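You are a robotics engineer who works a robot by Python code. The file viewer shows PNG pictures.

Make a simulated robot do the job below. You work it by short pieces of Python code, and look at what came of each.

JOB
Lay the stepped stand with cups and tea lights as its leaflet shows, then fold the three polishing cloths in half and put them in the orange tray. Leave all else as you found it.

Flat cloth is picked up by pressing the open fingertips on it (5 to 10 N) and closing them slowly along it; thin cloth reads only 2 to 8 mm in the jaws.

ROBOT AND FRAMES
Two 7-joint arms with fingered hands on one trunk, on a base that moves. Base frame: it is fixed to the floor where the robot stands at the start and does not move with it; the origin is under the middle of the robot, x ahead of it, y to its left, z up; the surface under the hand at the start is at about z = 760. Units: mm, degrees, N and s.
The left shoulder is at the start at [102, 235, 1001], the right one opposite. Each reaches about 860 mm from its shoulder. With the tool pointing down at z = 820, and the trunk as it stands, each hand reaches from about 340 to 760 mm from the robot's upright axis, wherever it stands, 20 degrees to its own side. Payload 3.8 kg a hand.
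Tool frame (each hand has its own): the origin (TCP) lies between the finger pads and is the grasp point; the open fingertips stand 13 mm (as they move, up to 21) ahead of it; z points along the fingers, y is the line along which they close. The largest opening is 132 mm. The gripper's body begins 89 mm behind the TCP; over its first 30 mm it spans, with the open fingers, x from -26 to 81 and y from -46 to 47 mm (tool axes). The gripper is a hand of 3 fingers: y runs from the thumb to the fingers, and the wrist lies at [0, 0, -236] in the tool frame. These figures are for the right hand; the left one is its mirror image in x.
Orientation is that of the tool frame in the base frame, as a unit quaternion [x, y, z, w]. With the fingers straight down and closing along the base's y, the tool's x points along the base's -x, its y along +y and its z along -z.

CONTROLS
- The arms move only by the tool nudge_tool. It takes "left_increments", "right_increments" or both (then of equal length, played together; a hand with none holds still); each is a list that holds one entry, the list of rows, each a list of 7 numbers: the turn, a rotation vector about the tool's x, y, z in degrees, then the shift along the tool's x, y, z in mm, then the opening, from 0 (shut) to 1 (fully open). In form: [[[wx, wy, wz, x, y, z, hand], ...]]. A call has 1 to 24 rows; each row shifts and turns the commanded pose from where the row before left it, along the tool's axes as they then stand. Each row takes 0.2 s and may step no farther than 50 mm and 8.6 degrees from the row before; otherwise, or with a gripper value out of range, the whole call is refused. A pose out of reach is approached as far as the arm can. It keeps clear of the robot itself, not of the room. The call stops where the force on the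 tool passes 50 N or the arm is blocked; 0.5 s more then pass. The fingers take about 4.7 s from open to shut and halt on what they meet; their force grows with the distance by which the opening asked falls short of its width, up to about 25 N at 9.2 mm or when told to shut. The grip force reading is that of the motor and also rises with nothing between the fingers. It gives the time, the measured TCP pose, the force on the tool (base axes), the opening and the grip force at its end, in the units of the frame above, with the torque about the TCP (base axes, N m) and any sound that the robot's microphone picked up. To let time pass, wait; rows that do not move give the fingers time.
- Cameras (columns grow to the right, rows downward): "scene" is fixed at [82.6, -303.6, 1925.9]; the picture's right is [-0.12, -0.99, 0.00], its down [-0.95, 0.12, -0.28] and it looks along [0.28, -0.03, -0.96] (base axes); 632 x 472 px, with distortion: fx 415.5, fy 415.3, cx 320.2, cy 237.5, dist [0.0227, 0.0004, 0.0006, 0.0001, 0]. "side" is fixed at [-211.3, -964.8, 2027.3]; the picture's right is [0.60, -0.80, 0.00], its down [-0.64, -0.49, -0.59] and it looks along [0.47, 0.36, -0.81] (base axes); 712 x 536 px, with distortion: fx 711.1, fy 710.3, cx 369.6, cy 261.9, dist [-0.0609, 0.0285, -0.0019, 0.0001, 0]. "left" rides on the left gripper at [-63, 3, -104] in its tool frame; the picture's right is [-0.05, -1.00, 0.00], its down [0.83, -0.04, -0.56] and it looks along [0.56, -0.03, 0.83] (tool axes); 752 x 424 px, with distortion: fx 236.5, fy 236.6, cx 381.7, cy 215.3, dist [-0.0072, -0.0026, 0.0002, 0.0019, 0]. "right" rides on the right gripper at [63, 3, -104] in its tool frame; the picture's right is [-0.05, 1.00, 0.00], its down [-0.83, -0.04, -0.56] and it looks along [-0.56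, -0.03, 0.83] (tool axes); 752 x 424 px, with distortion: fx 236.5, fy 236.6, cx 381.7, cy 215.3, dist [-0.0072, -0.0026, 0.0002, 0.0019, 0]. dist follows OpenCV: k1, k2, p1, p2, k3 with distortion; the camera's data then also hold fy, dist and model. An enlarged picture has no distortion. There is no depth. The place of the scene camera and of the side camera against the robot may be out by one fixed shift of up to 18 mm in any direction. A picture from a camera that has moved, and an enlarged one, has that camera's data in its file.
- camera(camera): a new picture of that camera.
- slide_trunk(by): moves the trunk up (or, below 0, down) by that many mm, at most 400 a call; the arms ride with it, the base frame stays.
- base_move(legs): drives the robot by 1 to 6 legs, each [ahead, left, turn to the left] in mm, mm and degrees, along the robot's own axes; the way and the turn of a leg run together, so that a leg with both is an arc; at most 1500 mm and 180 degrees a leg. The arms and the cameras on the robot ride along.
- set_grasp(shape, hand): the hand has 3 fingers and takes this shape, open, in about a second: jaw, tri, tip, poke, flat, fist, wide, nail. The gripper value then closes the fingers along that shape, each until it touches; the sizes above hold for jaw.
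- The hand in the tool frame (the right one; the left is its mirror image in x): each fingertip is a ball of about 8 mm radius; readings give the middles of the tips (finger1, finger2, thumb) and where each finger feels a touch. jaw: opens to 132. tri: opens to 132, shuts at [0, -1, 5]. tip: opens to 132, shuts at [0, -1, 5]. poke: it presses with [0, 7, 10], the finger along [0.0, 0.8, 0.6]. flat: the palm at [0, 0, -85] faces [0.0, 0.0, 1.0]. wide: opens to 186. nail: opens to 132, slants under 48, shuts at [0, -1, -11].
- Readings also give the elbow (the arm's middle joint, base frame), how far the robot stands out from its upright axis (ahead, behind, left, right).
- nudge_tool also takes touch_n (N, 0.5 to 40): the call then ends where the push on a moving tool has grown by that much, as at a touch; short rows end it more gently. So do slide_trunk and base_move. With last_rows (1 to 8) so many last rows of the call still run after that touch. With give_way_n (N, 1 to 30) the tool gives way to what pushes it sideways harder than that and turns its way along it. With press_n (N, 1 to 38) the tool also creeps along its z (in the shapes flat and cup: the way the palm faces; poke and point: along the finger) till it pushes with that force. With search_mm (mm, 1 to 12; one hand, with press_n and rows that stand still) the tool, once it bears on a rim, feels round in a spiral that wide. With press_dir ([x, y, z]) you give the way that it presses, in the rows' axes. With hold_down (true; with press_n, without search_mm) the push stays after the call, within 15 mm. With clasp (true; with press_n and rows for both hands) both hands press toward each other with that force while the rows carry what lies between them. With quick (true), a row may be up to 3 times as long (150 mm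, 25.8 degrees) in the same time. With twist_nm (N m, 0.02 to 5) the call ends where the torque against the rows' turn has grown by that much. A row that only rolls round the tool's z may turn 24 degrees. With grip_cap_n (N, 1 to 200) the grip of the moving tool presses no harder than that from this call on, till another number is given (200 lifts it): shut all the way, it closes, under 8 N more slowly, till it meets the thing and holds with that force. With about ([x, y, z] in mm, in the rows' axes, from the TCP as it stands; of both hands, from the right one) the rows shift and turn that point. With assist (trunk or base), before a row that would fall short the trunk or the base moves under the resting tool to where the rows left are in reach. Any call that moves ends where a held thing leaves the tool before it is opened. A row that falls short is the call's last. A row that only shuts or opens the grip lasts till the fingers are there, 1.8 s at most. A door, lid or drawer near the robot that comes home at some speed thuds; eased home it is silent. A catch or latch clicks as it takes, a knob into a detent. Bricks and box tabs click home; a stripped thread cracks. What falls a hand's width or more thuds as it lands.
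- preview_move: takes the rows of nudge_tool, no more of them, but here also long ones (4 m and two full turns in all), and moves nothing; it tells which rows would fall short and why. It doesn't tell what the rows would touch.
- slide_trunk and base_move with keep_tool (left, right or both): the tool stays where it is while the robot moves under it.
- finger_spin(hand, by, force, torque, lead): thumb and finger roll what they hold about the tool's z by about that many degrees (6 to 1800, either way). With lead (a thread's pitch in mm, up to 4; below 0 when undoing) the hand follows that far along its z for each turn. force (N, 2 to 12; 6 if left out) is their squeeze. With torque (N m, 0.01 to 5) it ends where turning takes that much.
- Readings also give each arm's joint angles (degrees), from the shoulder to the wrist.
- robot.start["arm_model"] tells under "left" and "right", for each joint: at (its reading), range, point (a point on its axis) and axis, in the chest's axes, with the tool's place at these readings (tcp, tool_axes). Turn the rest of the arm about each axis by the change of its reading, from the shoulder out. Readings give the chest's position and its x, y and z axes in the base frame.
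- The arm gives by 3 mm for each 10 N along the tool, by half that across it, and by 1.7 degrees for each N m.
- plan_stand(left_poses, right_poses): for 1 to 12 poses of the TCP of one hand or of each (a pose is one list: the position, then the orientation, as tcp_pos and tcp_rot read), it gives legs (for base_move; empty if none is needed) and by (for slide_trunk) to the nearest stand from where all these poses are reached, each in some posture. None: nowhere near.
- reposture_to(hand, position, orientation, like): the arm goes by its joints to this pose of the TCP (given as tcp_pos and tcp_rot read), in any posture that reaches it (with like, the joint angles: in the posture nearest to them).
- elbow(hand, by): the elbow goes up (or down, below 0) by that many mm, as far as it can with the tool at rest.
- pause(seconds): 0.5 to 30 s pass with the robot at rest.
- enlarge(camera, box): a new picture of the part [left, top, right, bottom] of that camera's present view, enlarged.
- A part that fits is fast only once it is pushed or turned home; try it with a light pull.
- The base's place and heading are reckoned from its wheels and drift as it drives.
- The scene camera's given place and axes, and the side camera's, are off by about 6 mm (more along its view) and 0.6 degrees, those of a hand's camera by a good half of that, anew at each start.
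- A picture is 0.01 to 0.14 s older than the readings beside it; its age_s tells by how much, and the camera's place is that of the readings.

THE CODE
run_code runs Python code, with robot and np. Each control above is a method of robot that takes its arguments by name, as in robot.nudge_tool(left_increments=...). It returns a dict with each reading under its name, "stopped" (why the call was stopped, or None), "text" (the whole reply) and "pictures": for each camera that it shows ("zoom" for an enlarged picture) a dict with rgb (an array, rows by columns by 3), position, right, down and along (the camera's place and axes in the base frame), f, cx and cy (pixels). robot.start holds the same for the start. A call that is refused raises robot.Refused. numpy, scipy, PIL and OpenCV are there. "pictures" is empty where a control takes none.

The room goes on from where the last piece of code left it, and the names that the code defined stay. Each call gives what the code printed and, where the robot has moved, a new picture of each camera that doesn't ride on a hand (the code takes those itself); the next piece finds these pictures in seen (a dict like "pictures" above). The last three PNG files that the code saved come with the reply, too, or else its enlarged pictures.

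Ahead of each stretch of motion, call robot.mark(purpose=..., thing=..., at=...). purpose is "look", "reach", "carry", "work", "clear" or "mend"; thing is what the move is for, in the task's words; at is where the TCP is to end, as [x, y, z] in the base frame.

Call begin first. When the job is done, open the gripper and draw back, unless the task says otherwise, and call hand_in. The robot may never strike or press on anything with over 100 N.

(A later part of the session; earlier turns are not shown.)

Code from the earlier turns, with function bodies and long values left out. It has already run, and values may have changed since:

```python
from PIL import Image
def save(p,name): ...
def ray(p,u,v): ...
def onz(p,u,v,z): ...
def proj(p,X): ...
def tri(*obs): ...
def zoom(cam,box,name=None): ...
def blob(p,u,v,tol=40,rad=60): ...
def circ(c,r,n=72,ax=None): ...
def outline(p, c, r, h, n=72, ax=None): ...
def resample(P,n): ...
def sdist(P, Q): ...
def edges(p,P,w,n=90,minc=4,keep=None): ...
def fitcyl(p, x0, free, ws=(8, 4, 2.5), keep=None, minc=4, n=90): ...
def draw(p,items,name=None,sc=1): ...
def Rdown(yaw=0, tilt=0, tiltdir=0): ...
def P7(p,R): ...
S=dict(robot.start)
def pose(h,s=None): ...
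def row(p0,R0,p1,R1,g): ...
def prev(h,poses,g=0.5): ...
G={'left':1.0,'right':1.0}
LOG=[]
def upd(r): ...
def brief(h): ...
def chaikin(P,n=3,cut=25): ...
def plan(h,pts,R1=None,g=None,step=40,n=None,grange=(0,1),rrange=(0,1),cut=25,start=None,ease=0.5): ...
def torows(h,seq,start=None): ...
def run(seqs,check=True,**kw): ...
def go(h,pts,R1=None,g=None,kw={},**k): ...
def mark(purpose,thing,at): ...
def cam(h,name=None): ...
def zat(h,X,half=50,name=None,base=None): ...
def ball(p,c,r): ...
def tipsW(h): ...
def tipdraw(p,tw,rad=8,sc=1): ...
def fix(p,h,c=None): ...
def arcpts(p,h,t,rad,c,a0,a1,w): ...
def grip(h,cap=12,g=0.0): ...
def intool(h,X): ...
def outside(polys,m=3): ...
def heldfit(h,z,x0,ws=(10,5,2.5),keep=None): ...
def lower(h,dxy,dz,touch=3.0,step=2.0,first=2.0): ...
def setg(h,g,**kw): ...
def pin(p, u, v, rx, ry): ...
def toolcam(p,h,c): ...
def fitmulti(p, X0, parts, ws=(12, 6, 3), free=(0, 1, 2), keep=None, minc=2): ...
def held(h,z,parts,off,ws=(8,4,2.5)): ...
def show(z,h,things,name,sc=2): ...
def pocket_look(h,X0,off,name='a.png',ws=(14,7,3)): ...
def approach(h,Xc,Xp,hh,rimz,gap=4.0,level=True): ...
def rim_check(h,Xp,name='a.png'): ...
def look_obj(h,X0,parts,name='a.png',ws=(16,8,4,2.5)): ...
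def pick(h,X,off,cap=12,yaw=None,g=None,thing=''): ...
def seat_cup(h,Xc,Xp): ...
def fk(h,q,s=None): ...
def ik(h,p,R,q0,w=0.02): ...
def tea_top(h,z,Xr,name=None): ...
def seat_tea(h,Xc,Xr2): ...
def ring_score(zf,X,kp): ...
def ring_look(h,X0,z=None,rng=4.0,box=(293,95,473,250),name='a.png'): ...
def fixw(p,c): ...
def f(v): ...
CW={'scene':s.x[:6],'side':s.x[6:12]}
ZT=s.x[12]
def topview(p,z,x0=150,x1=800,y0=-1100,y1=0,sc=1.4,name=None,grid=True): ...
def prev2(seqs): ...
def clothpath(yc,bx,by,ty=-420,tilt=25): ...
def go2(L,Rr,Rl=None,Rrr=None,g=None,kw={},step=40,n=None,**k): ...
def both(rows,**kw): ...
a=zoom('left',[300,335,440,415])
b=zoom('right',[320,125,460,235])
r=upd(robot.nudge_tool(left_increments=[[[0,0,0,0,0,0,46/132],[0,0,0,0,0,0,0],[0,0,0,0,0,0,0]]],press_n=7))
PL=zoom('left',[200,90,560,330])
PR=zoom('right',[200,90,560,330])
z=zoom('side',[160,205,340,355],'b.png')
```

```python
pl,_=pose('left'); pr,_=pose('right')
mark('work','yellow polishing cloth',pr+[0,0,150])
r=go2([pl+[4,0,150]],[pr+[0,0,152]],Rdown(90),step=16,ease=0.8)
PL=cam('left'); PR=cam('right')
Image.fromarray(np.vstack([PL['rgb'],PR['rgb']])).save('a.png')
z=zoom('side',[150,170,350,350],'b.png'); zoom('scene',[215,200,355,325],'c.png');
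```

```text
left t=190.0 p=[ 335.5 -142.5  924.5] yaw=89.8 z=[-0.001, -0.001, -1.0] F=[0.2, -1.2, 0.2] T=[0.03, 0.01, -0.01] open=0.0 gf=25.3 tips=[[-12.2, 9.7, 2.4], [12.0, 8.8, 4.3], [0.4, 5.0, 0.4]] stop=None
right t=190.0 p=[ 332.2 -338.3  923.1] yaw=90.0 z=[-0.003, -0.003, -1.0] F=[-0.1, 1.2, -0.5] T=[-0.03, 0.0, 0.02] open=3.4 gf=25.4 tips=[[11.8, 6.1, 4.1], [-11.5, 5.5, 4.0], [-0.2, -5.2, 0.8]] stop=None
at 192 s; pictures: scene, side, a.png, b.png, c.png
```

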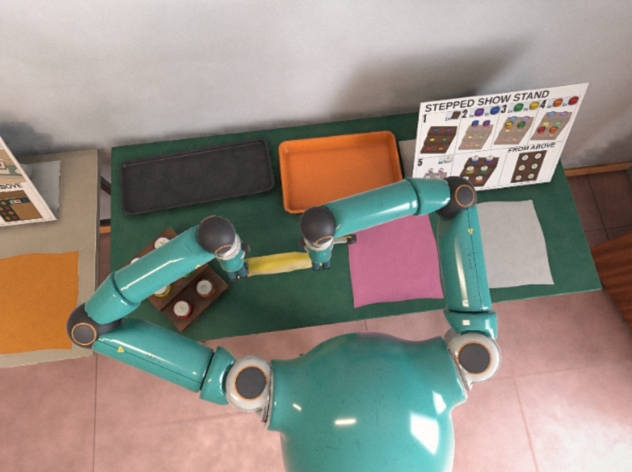

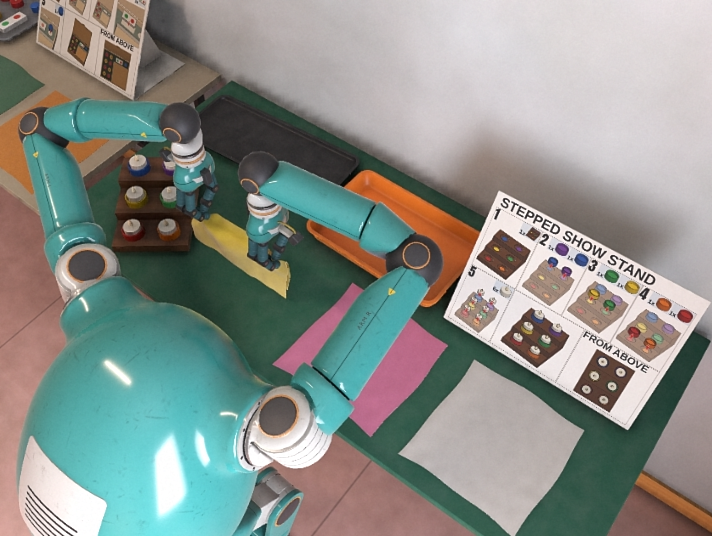

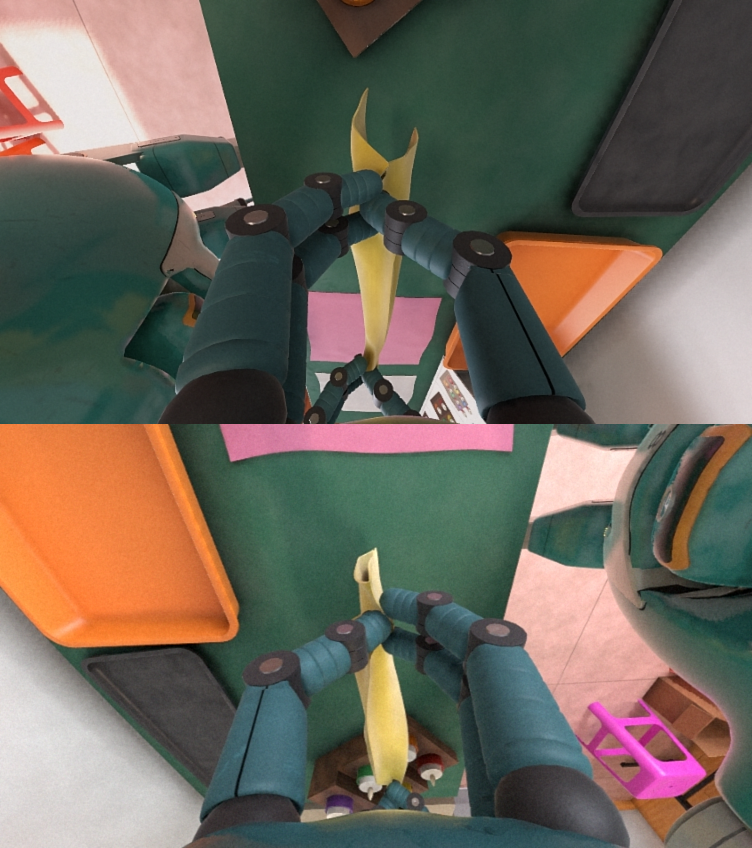

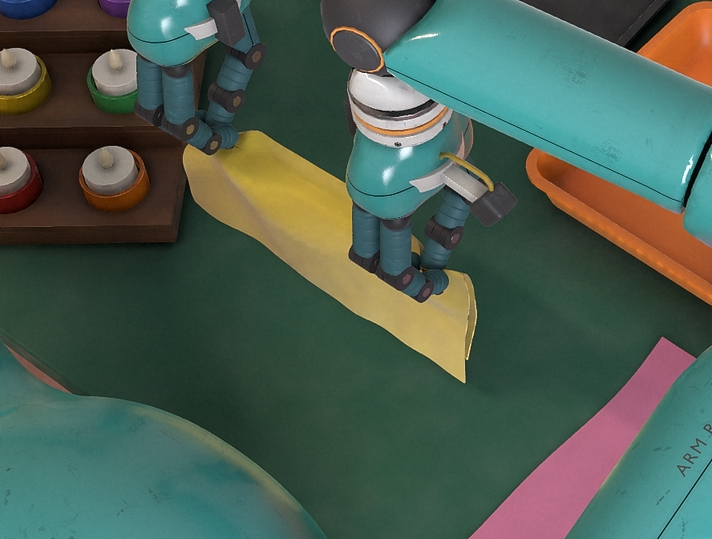

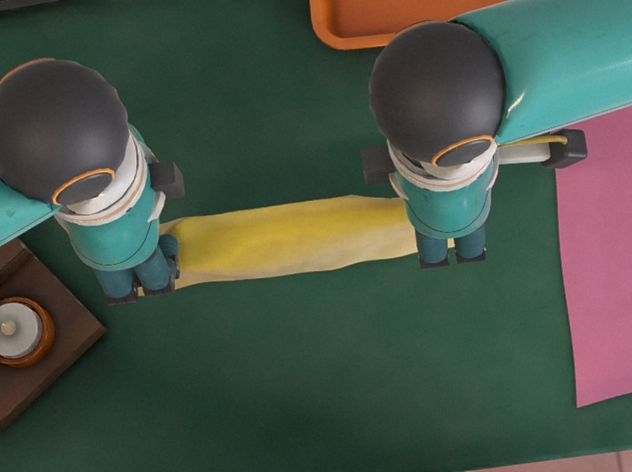

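```python
zs=fixw(z,CW['side'])
a=zoom('left',[300,70,470,215]); a['tcp']=pose('left'); b=zoom('right',[300,105,470,250]); b['tcp']=pose('right')
Image.fromarray(np.vstack([a['rgb'],b['rgb']])).save('a.png')
ZHa,ZHb=a,b
```

```text
at 192 s; pictures: a.png
```

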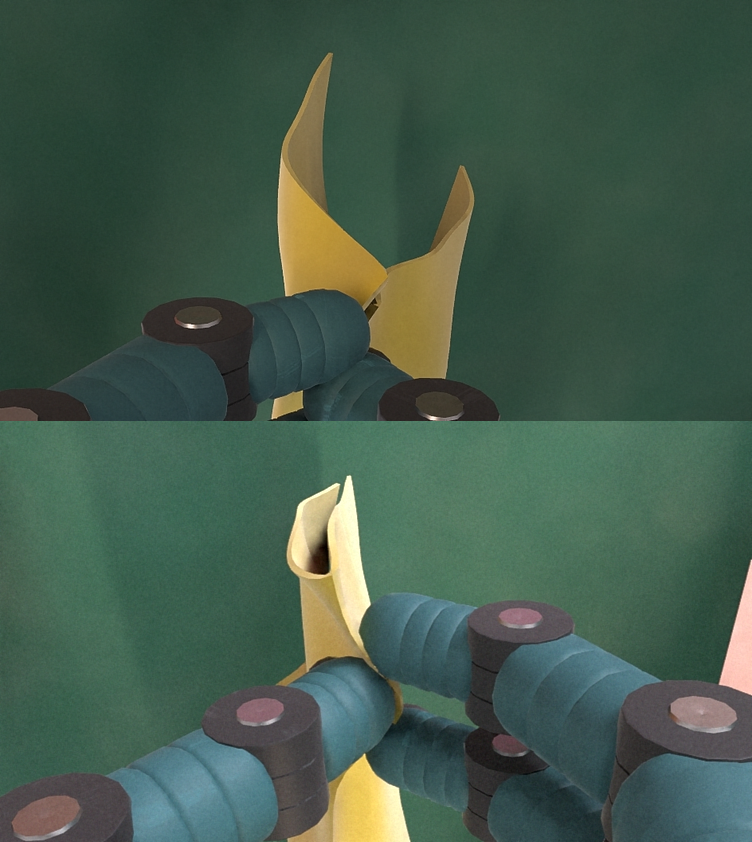

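```python
fa,fb=fix(ZHa,'left'),fix(ZHb,'right')
print('right near',tri((zs,465,382),(fb,349,476-421)),'right far',tri((zs,469,359),(fb,337,484-421)))
for nm,uv in [('left near',(331,53)),('left far',(462,166))]:
    print(nm,[onz(fa,*uv,zz).round(0).tolist() for zz in (790,805,820)],[proj(zs,onz(fa,*uv,zz))[0].round(0).tolist() for zz in (790,805,820)])
for uv in [(300,281),(350,312),(260,238),(200,205)]:
    o,d=ray(zs,*uv); print(uv,(o+d*(330-o[0])/d[0]).round(0))
# tray as the hand cameras see it now
PR['tcp']=pose('right'); PL['tcp']=pose('left')
a=topview(fix(PL,'left'),803,x0=440,x1=780,y0=-660,y1=-200,sc=1.6); b=topview(fix(PR,'right'),803,x0=440,x1=780,y0=-660,y1=-200,sc=1.6)
Image.fromarray(np.hstack([a,b])).save('b.png')
```

```text
right near (array([ 335.9, -347.2,  789.1]), [1.9, 1.9]) right far (array([ 339.1, -351.5,  818. ]), [1.8, 1.8])
left near [[321.0, -100.0, 790.0], [321.0, -99.0, 805.0], [322.0, -97.0, 820.0]] [[201.0, 226.0], [196.0, 212.0], [192.0, 198.0]]
left far [[365.0, -132.0, 790.0], [363.0, -128.0, 805.0], [361.0, -125.0, 820.0]] [[274.0, 209.0], [265.0, 196.0], [256.0, 183.0]]
(300, 281) [ 330. -191.  787.]
(350, 312) [ 330. -241.  790.]
(260, 238) [ 330. -157.  811.]
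(200, 205) [330. -93. 800.]
at 192 s; pictures: b.png
```

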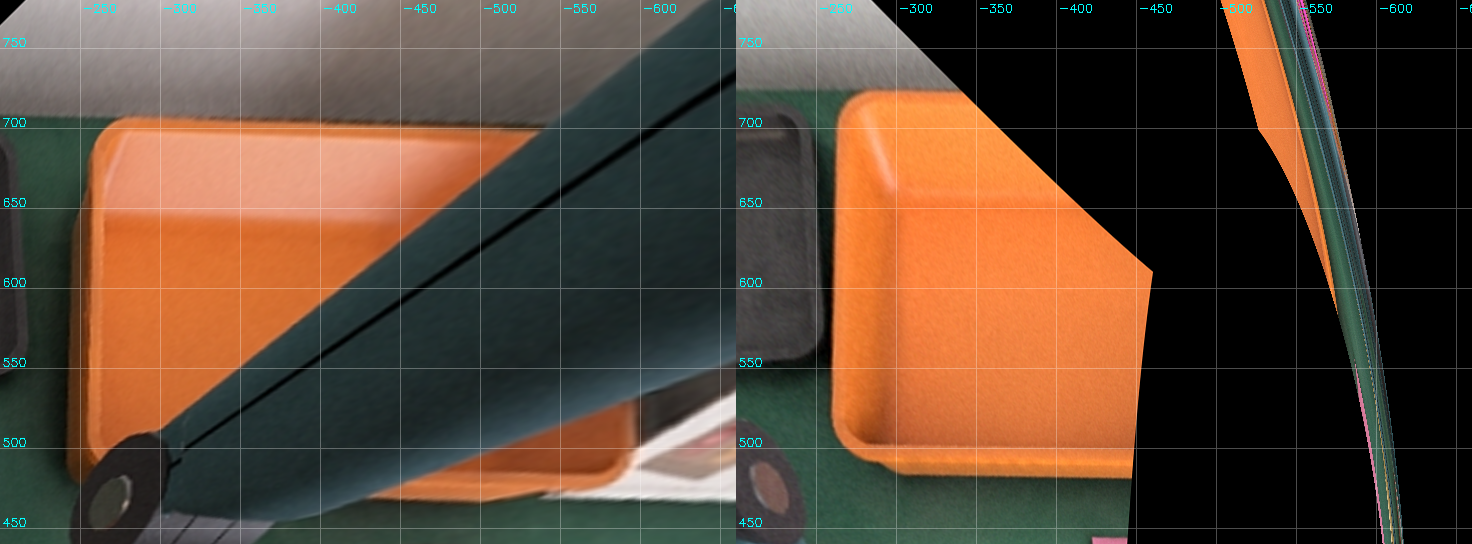

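```python
mark('carry','yellow polishing cloth',[585,-523,798])
r=go2([[420,-190,960],[630,-315,958],[688,-329,922]],[[419,-384.5,962],[630,-509,962],[690,-523,930]],Rdown(90,22,0),step=30,ease=0.8,cut=40)
print(S['left_joint angles'],S['left_elbow'],S['right_joint angles'],S['right_elbow'])
PL=cam('left'); PR=cam('right')
Image.fromarray(np.vstack([PL['rgb'],PR['rgb']])).save('a.png')
a=topview(fix(PL,'left'),801,x0=440,x1=780,y0=-680,y1=-200,sc=1.6); b=topview(fix(PR,'right'),801,x0=440,x1=780,y0=-680,y1=-200,sc=1.6)
Image.fromarray(np.hstack([a,b])).save('b.png')
zoom('side',[295,90,540,315],'c.png');
```

```text
left t=196.0 p=[ 688.7 -328.   920.7] yaw=-270.0 z=[0.374, -0.001, -0.928] F=[0.4, -1.8, 0.4] T=[-0.11, 0.05, -0.03] open=0.0 gf=25.5 tips=[[-12.2, 9.7, 2.4], [12.1, 8.0, 3.0], [0.4, 5.0, 0.4]] stop=None
right t=196.0 p=[ 690.8 -523.1  930.2] yaw=-269.8 z=[0.376, 0.002, -0.927] F=[0.1, 1.8, -0.4] T=[0.07, 0.04, 0.07] open=3.1 gf=25.6 tips=[[11.8, 6.1, 4.1], [-11.5, 5.5, 4.0], [-0.3, -5.3, 1.5]] stop=None
[130.2, 36.1, -70.0, 52.4, -101.9, 87.2, 44.3] [377.1, -141.1, 1072.0] [129.4, 48.0, -72.2, 60.2, 82.0, -86.3, -138.9] [368.8, -698.0, 1080.2]
at 197 s; pictures: scene, side, a.png, b.png, c.png
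```

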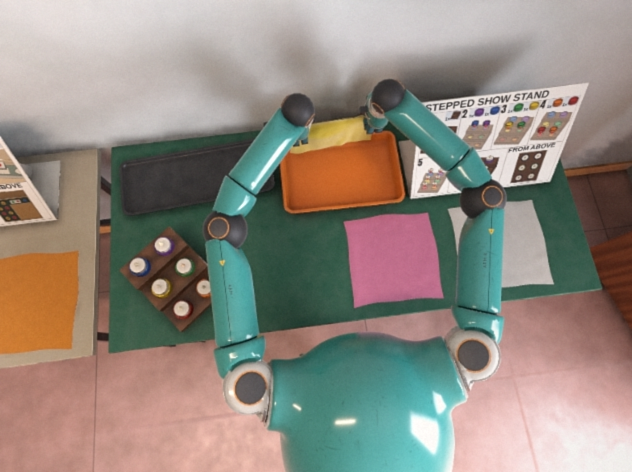

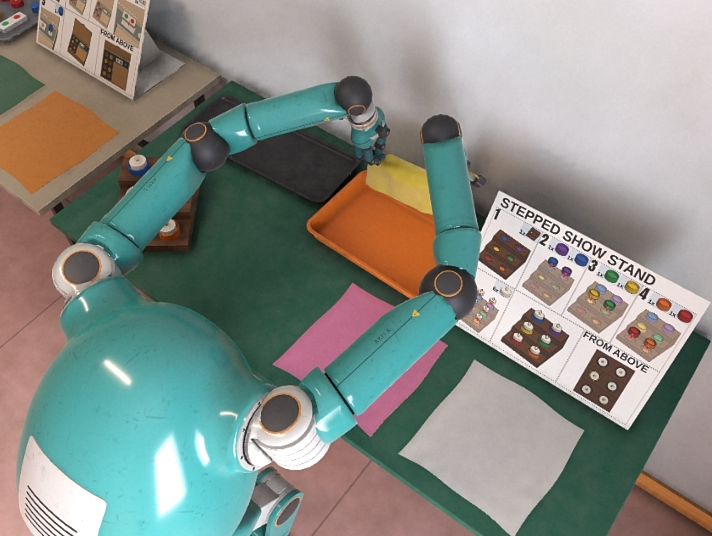

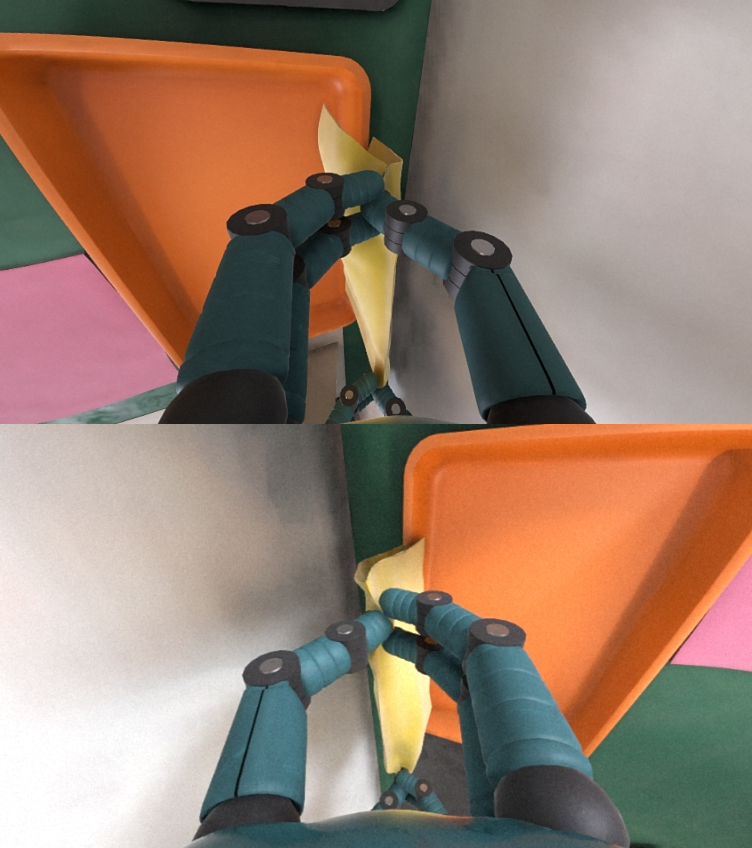

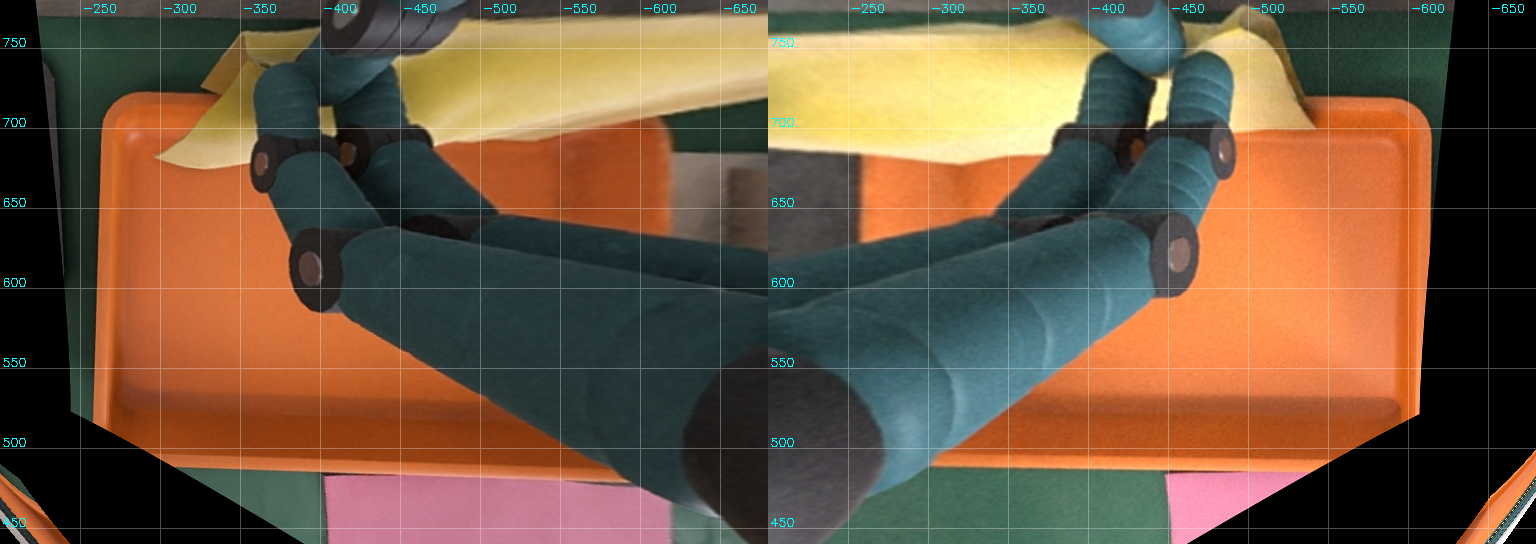

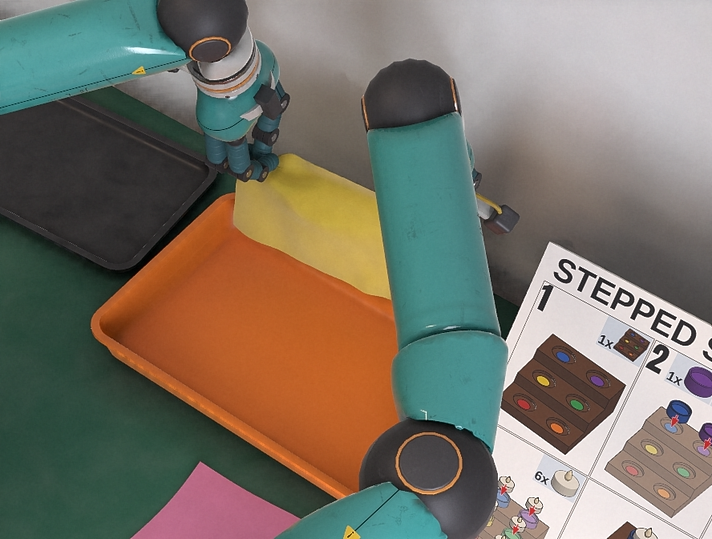

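```python
r=go2([[670,-329,907],[654,-329,885],[648,-329,879]],[[672,-523.5,916],[655,-523.5,892],[650,-523,863]],Rdown(90,20,0),step=9,ease=0.4,cut=8)
PL=cam('left'); PR=cam('right')
a=zoom('left',[220,40,500,260]); b=zoom('right',[260,40,540,260])
Image.fromarray(np.vstack([a['rgb'],b['rgb']])).save('a.png')
zoom('scene',[268,100,418,222],'b.png'); zoom('side',[295,110,490,290],'c.png');
```

```text
left t=199.3 p=[ 647.9 -328.7  879.5] yaw=-269.9 z=[0.344, 0.005, -0.939] F=[0.5, -0.8, -0.3] T=[-0.04, 0.04, -0.02] open=0.0 gf=24.9 tips=[[-12.2, 9.7, 2.4], [12.1, 8.0, 3.0], [0.4, 5.0, 0.4]] stop=None
right t=199.3 p=[ 650.6 -522.9  863.8] yaw=90.0 z=[0.345, 0.003, -0.938] F=[0.0, 0.4, 0.2] T=[0.09, 0.02, 0.06] open=3.1 gf=24.8 tips=[[11.8, 6.1, 4.1], [-11.5, 5.5, 4.0], [-0.3, -5.3, 1.5]] stop=None
at 200 s; pictures: scene, side, a.png, b.png, c.png
```

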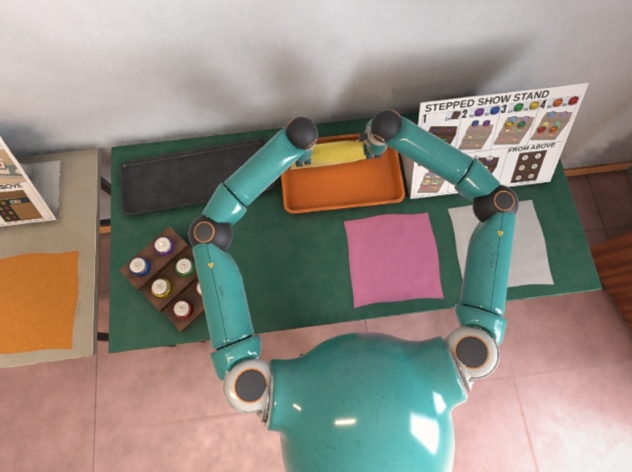

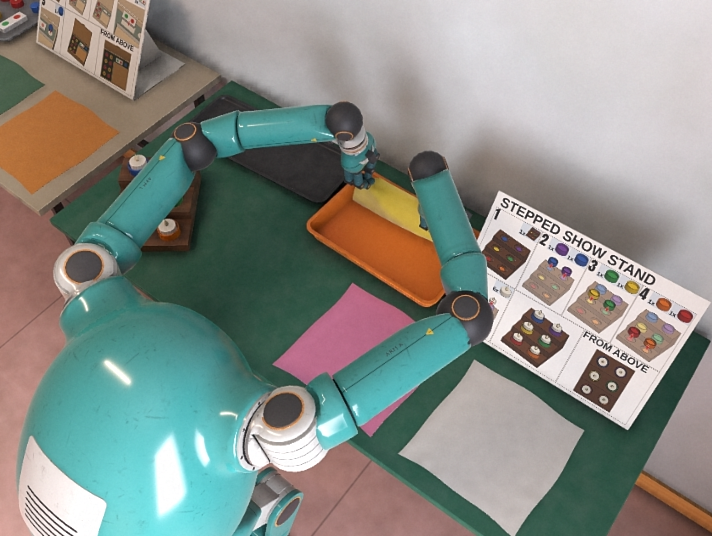

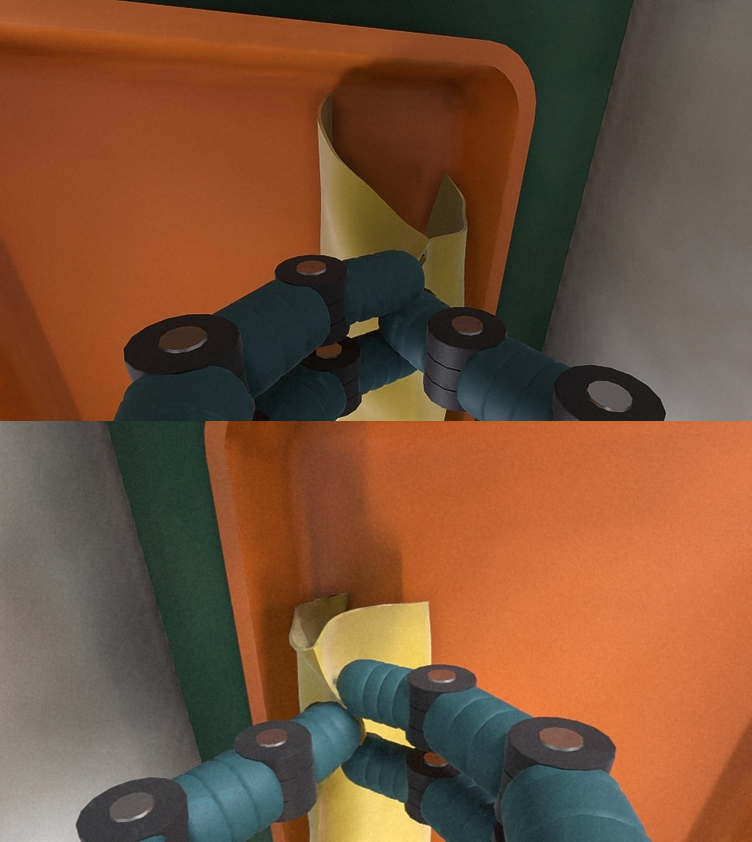

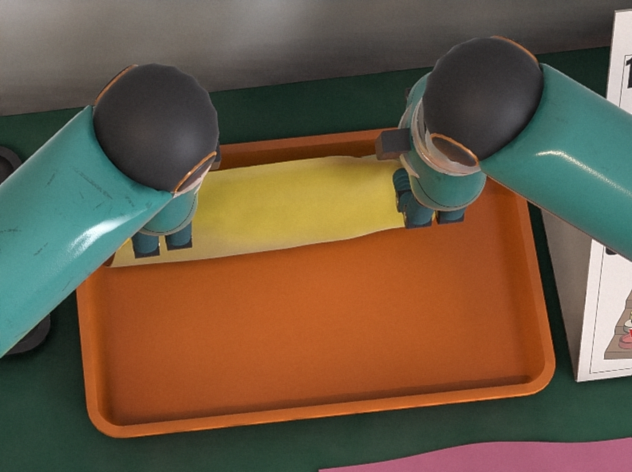

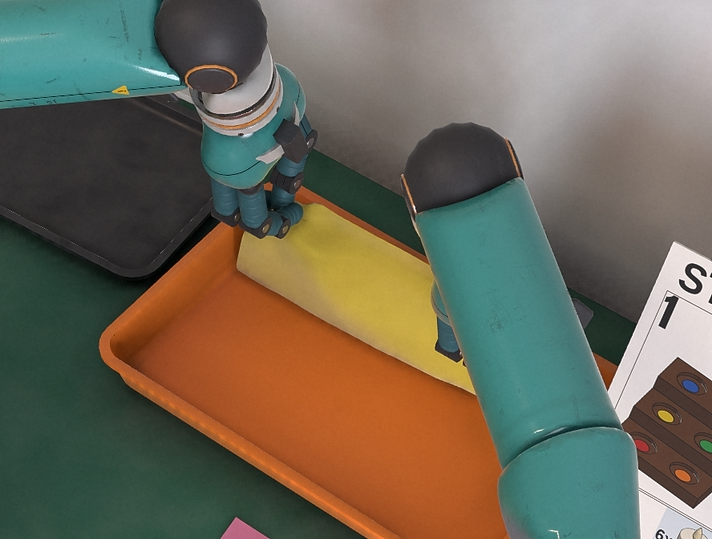

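```python
a=zoom('right',[330,105,470,215]); a['tcp']=pose('right'); fa=fix(a,'right')
b=zoom('left',[280,300,440,420]); b['tcp']=pose('left')
Image.fromarray(np.vstack([a['rgb'],b['rgb']])).save('a.png')
c=zoom('side',[345,170,455,255],'b.png'); d=zoom('scene',[285,130,385,185],'c.png')
bb=zoom('right',[260,40,540,260]); bb['tcp']=pose('right'); fb=fix(bb,'right')
print('near corner',[onz(fb,429,181,z_).round(0).tolist() for z_ in(767,780)],'far corner',[onz(fb,347,173,z_).round(0).tolist() for z_ in(767,780)],'pt',onz(fb,431,280,767))
aa=zoom('left',[220,40,500,260]); aa['tcp']=pose('left'); fl_=fix(aa,'left')
print('left near',onz(fl_,333,92,767),'bulge',onz(fl_,319,125,785),'left far',onz(fl_,447,176,768))
```

```text
near corner [[645.0, -532.0, 767.0], [643.0, -536.0, 780.0]] far corner [[682.0, -534.0, 767.0], [678.0, -538.0, 780.0]] pt [ 641.6 -485.3  767. ]
left near [ 647.6 -283.8  767. ] bulge [ 638.1 -293.4  785. ] left far [ 701.4 -318.8  768. ]
at 200 s; pictures: a.png, b.png, c.png
```

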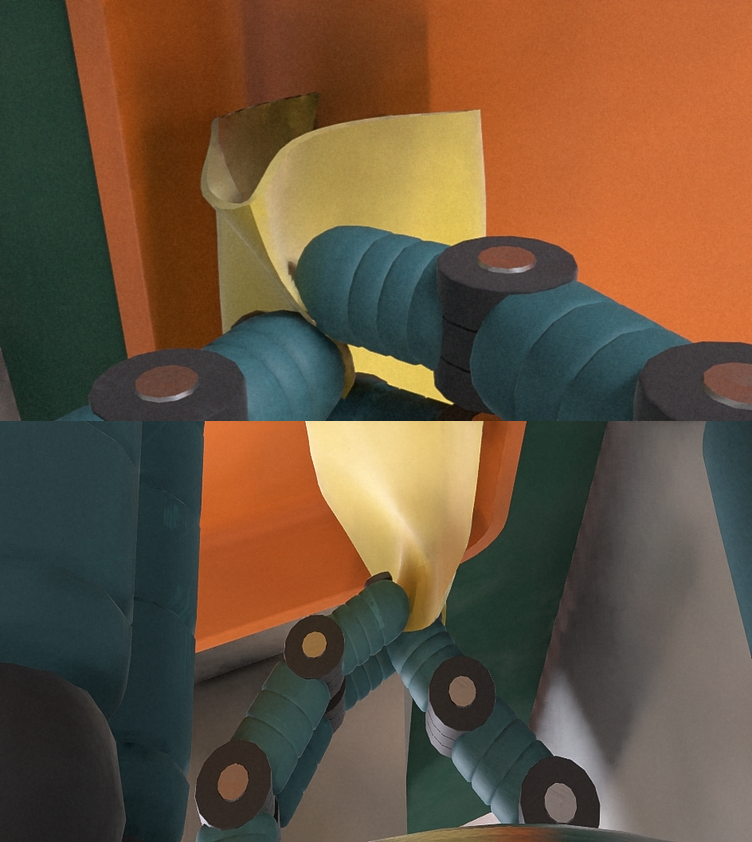

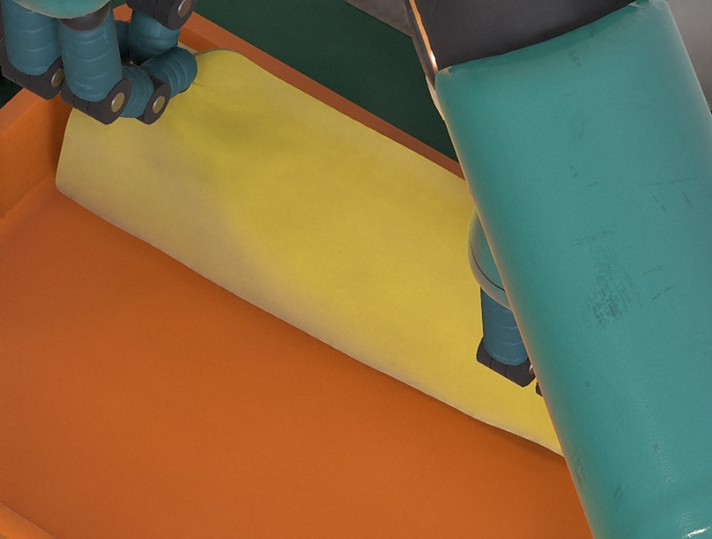

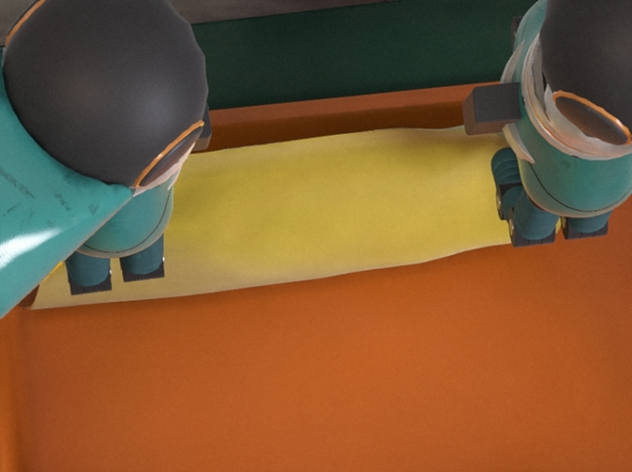

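```python
mark('mend','yellow polishing cloth',[733,-523,897])
r=go2([[660,-328,945],[722,-328,950],[734,-328,925],[733,-328,898]],[[662,-523,950],[722,-523,955],[734,-523,928],[733,-523,897]],Rdown(90,30,0),step=22,ease=0.6,cut=20,rrange=(0,0.6))
a=zoom('left',[220,40,500,260]); b=zoom('right',[260,40,540,260])
Image.fromarray(np.vstack([a['rgb'],b['rgb']])).save('a.png')
zoom('scene',[268,90,418,212],'b.png'); zoom('side',[295,90,520,290],'c.png')
print(S['left_joint angles'],S['right_joint angles'],S['right_elbow'])
```

```text
left t=202.6 p=[ 733.6 -327.4  897.4] yaw=90.0 z=[0.5, 0.003, -0.866] F=[0.3, -1.3, 0.4] T=[-0.09, 0.06, -0.05] open=0.0 gf=25.1 tips=[[-11.9, 8.5, 1.7], [11.8, 8.0, 2.8], [0.4, 5.0, 0.4]] stop=None
right t=202.6 p=[ 732.  -522.2  896.9] yaw=-269.7 z=[0.498, -0.005, -0.867] F=[0.0, 0.7, 0.1] T=[0.15, 0.03, 0.13] open=3.1 gf=24.7 tips=[[11.8, 6.1, 4.1], [-11.5, 5.5, 4.0], [-0.3, -5.3, 1.5]] stop=None
[127.5, 33.9, -71.5, 48.6, -108.5, 77.3, 43.7] [124.9, 46.1, -72.1, 58.9, 73.8, -76.7, -138.0] [374.9, -693.1, 1053.9]
at 203 s; pictures: scene, side, a.png, b.png, c.png
```

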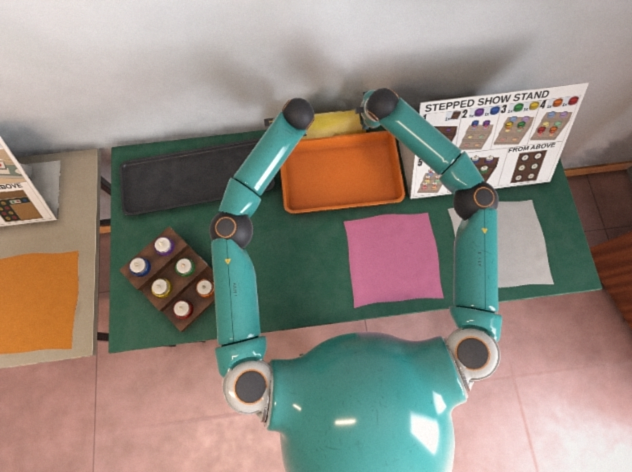

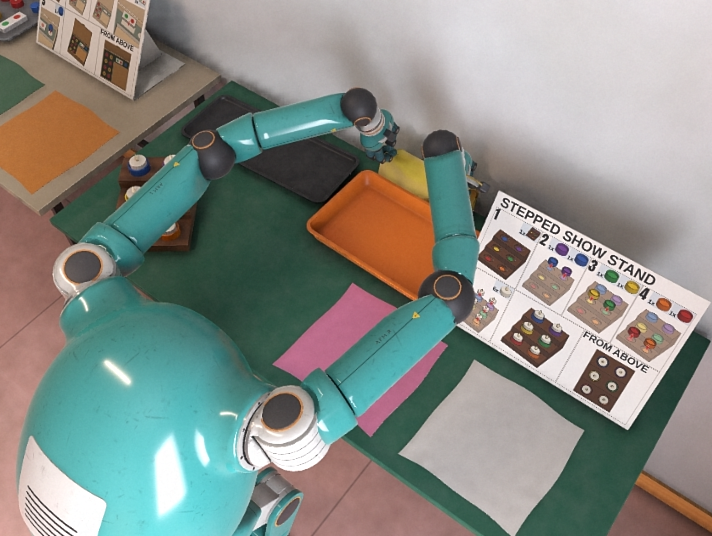

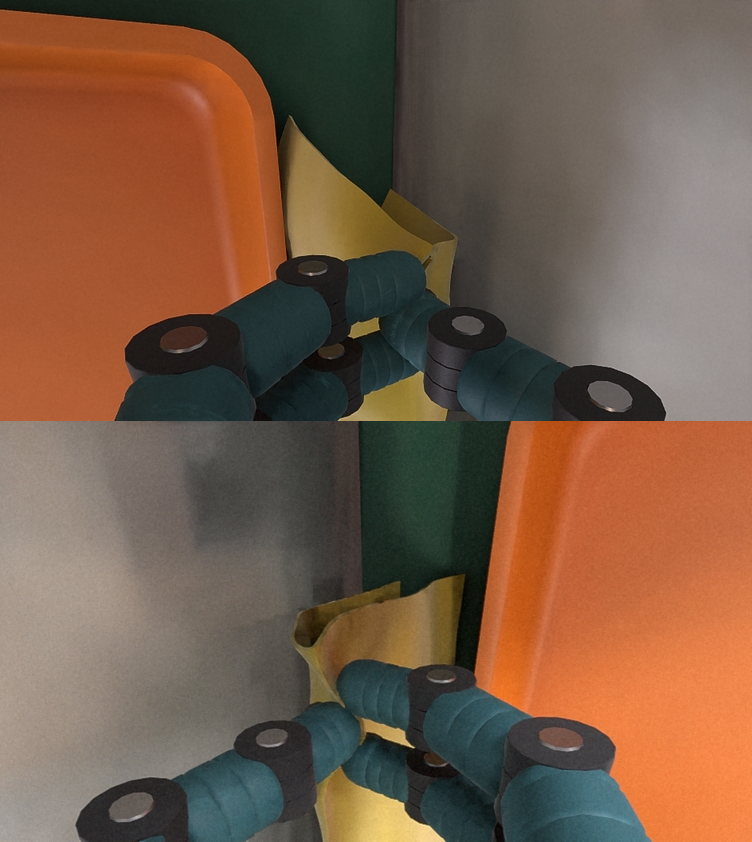

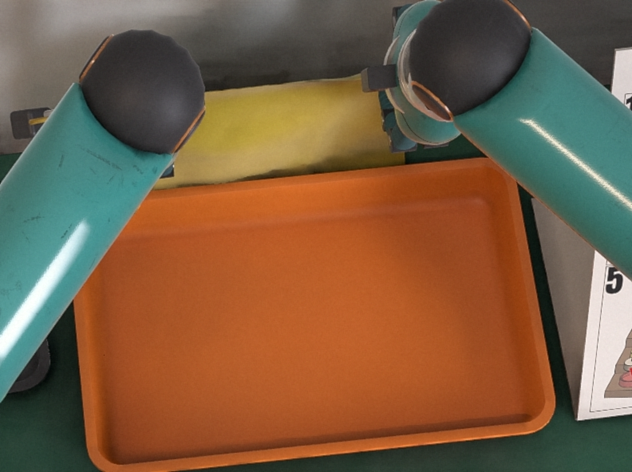

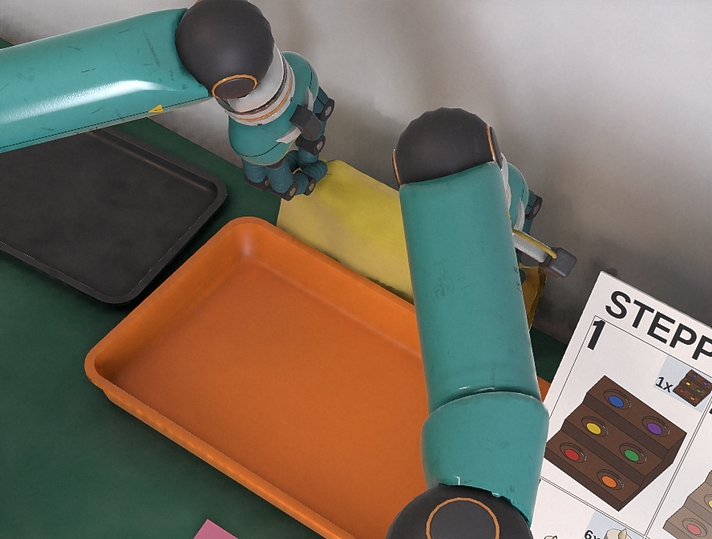

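```python
mark('carry','yellow polishing cloth',[560,-527,803])
r=go2([[668,-331,893],[605,-333,848],[560,-333,803]],[[668,-525,893],[605,-527,848],[560,-527,803]],Rdown(90,15,0),step=16,ease=0.6,cut=25)
a=zoom('left',[260,40,600,280]); b=zoom('right',[160,40,500,280])
Image.fromarray(np.vstack([a['rgb'],b['rgb']])).save('a.png')
zoom('scene',[268,110,418,222],'b.png'); zoom('side',[295,130,490,315],'c.png')
print(S['left_joint angles'],S['right_joint angles'],S['right_elbow'])
```

```text
left t=205.6 p=[ 599.9 -332.5  842.1] yaw=-269.7 z=[0.325, -0.001, -0.946] F=[0.6, 0.4, 0.3] T=[-0.07, 0.09, -0.03] open=0.0 gf=24.9 tips=[[-11.7, 7.7, 1.1], [11.7, 5.2, 2.5], [0.2, 7.6, -1.0]] stop=stopped in row 12 (left hand): the held thing left the tool; the commanded pose is now the measured one
right t=205.6 p=[ 600.3 -526.9  841.8] yaw=89.4 z=[0.332, 0.004, -0.943] F=[0.2, -0.3, 0.2] T=[0.04, 0.05, 0.05] open=3.1 gf=24.8 tips=[[11.8, 6.1, 4.1], [-11.5, 5.5, 4.0], [-0.3, -5.3, 1.5]] stop=stopped in row 12 (left hand): the held thing left the tool; the commanded pose is now the measured one
[120.9, 45.8, -70.2, 84.3, -103.5, 88.1, 64.9] [119.0, 59.8, -71.8, 92.2, 79.7, -84.1, -119.2] [349.0, -770.0, 1041.0]
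at 206 s; pictures: scene, side, a.png, b.png, c.png
```

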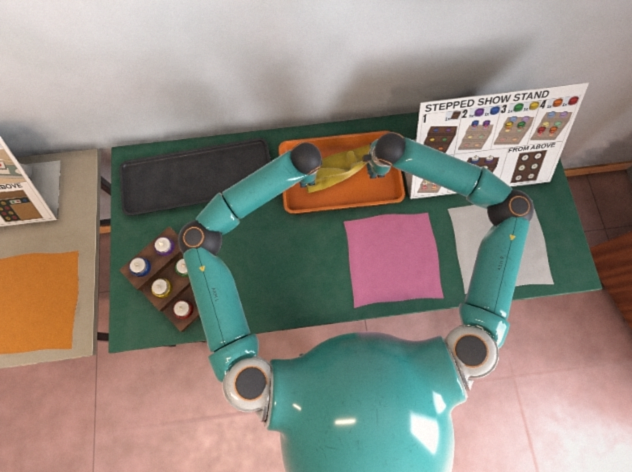

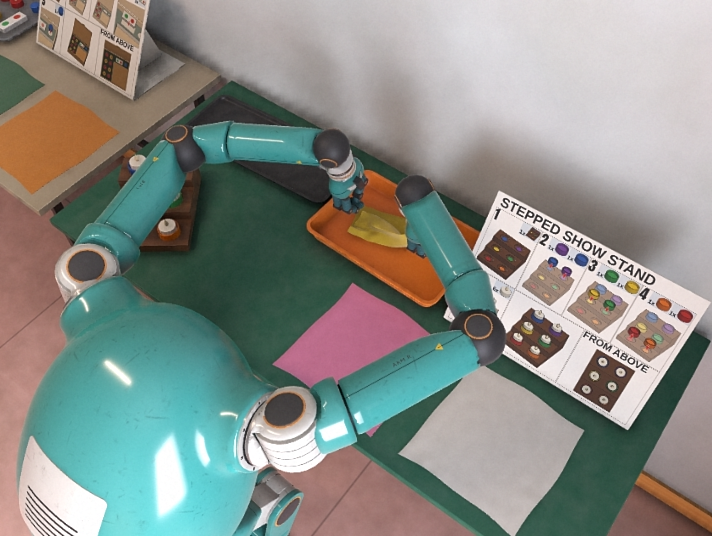

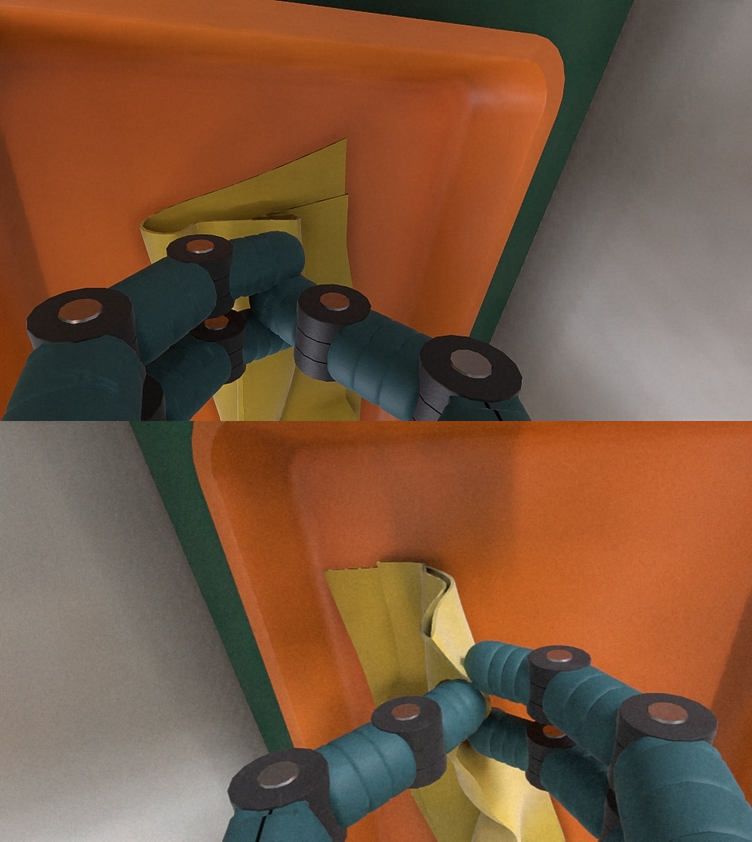

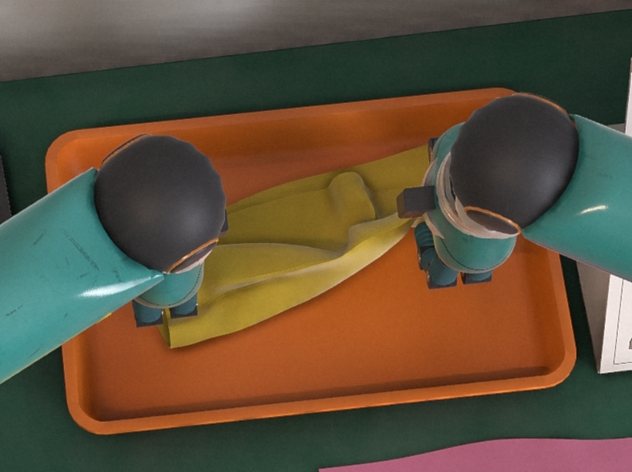

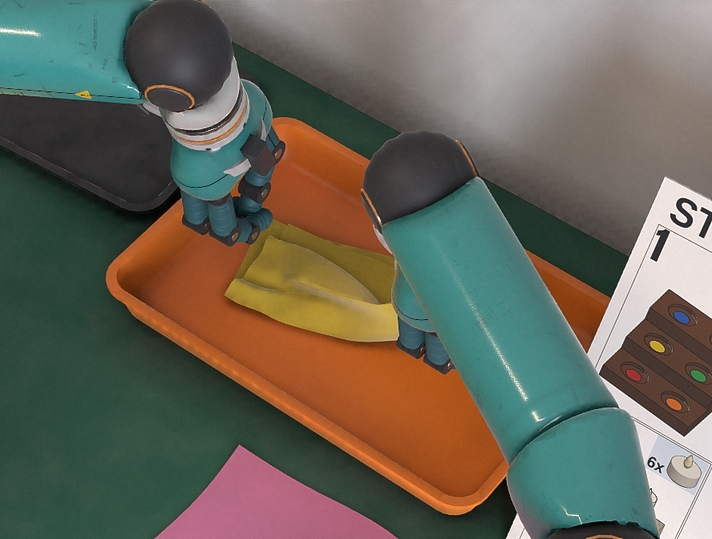

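```python
PL=zoom('left',[280,70,540,300]); PL['tcp']=pose('left'); PR=zoom('right',[200,70,460,300]); PR['tcp']=pose('right')
zs=fixw(zoom('scene',[268,110,418,222]),CW['scene']); zd=fixw(zoom('side',[295,130,490,315]),CW['side'])
k=dict(x0=480,x1=740,y0=-620,y1=-250,sc=2)
ims=[topview(fix(PL,'left'),768,**k),topview(fix(PR,'right'),768,**k),topview(zs,771,**k),topview(zd,771,**k)]
Image.fromarray(np.vstack([np.hstack(ims[:2]),np.hstack(ims[2:])])).save('a.png')
a=zoom('left',[310,95,450,200]); b=zoom('right',[280,105,420,210])
Image.fromarray(np.vstack([a['rgb'],b['rgb']])).save('b.png')
```

```text
at 206 s; pictures: a.png, b.png
```

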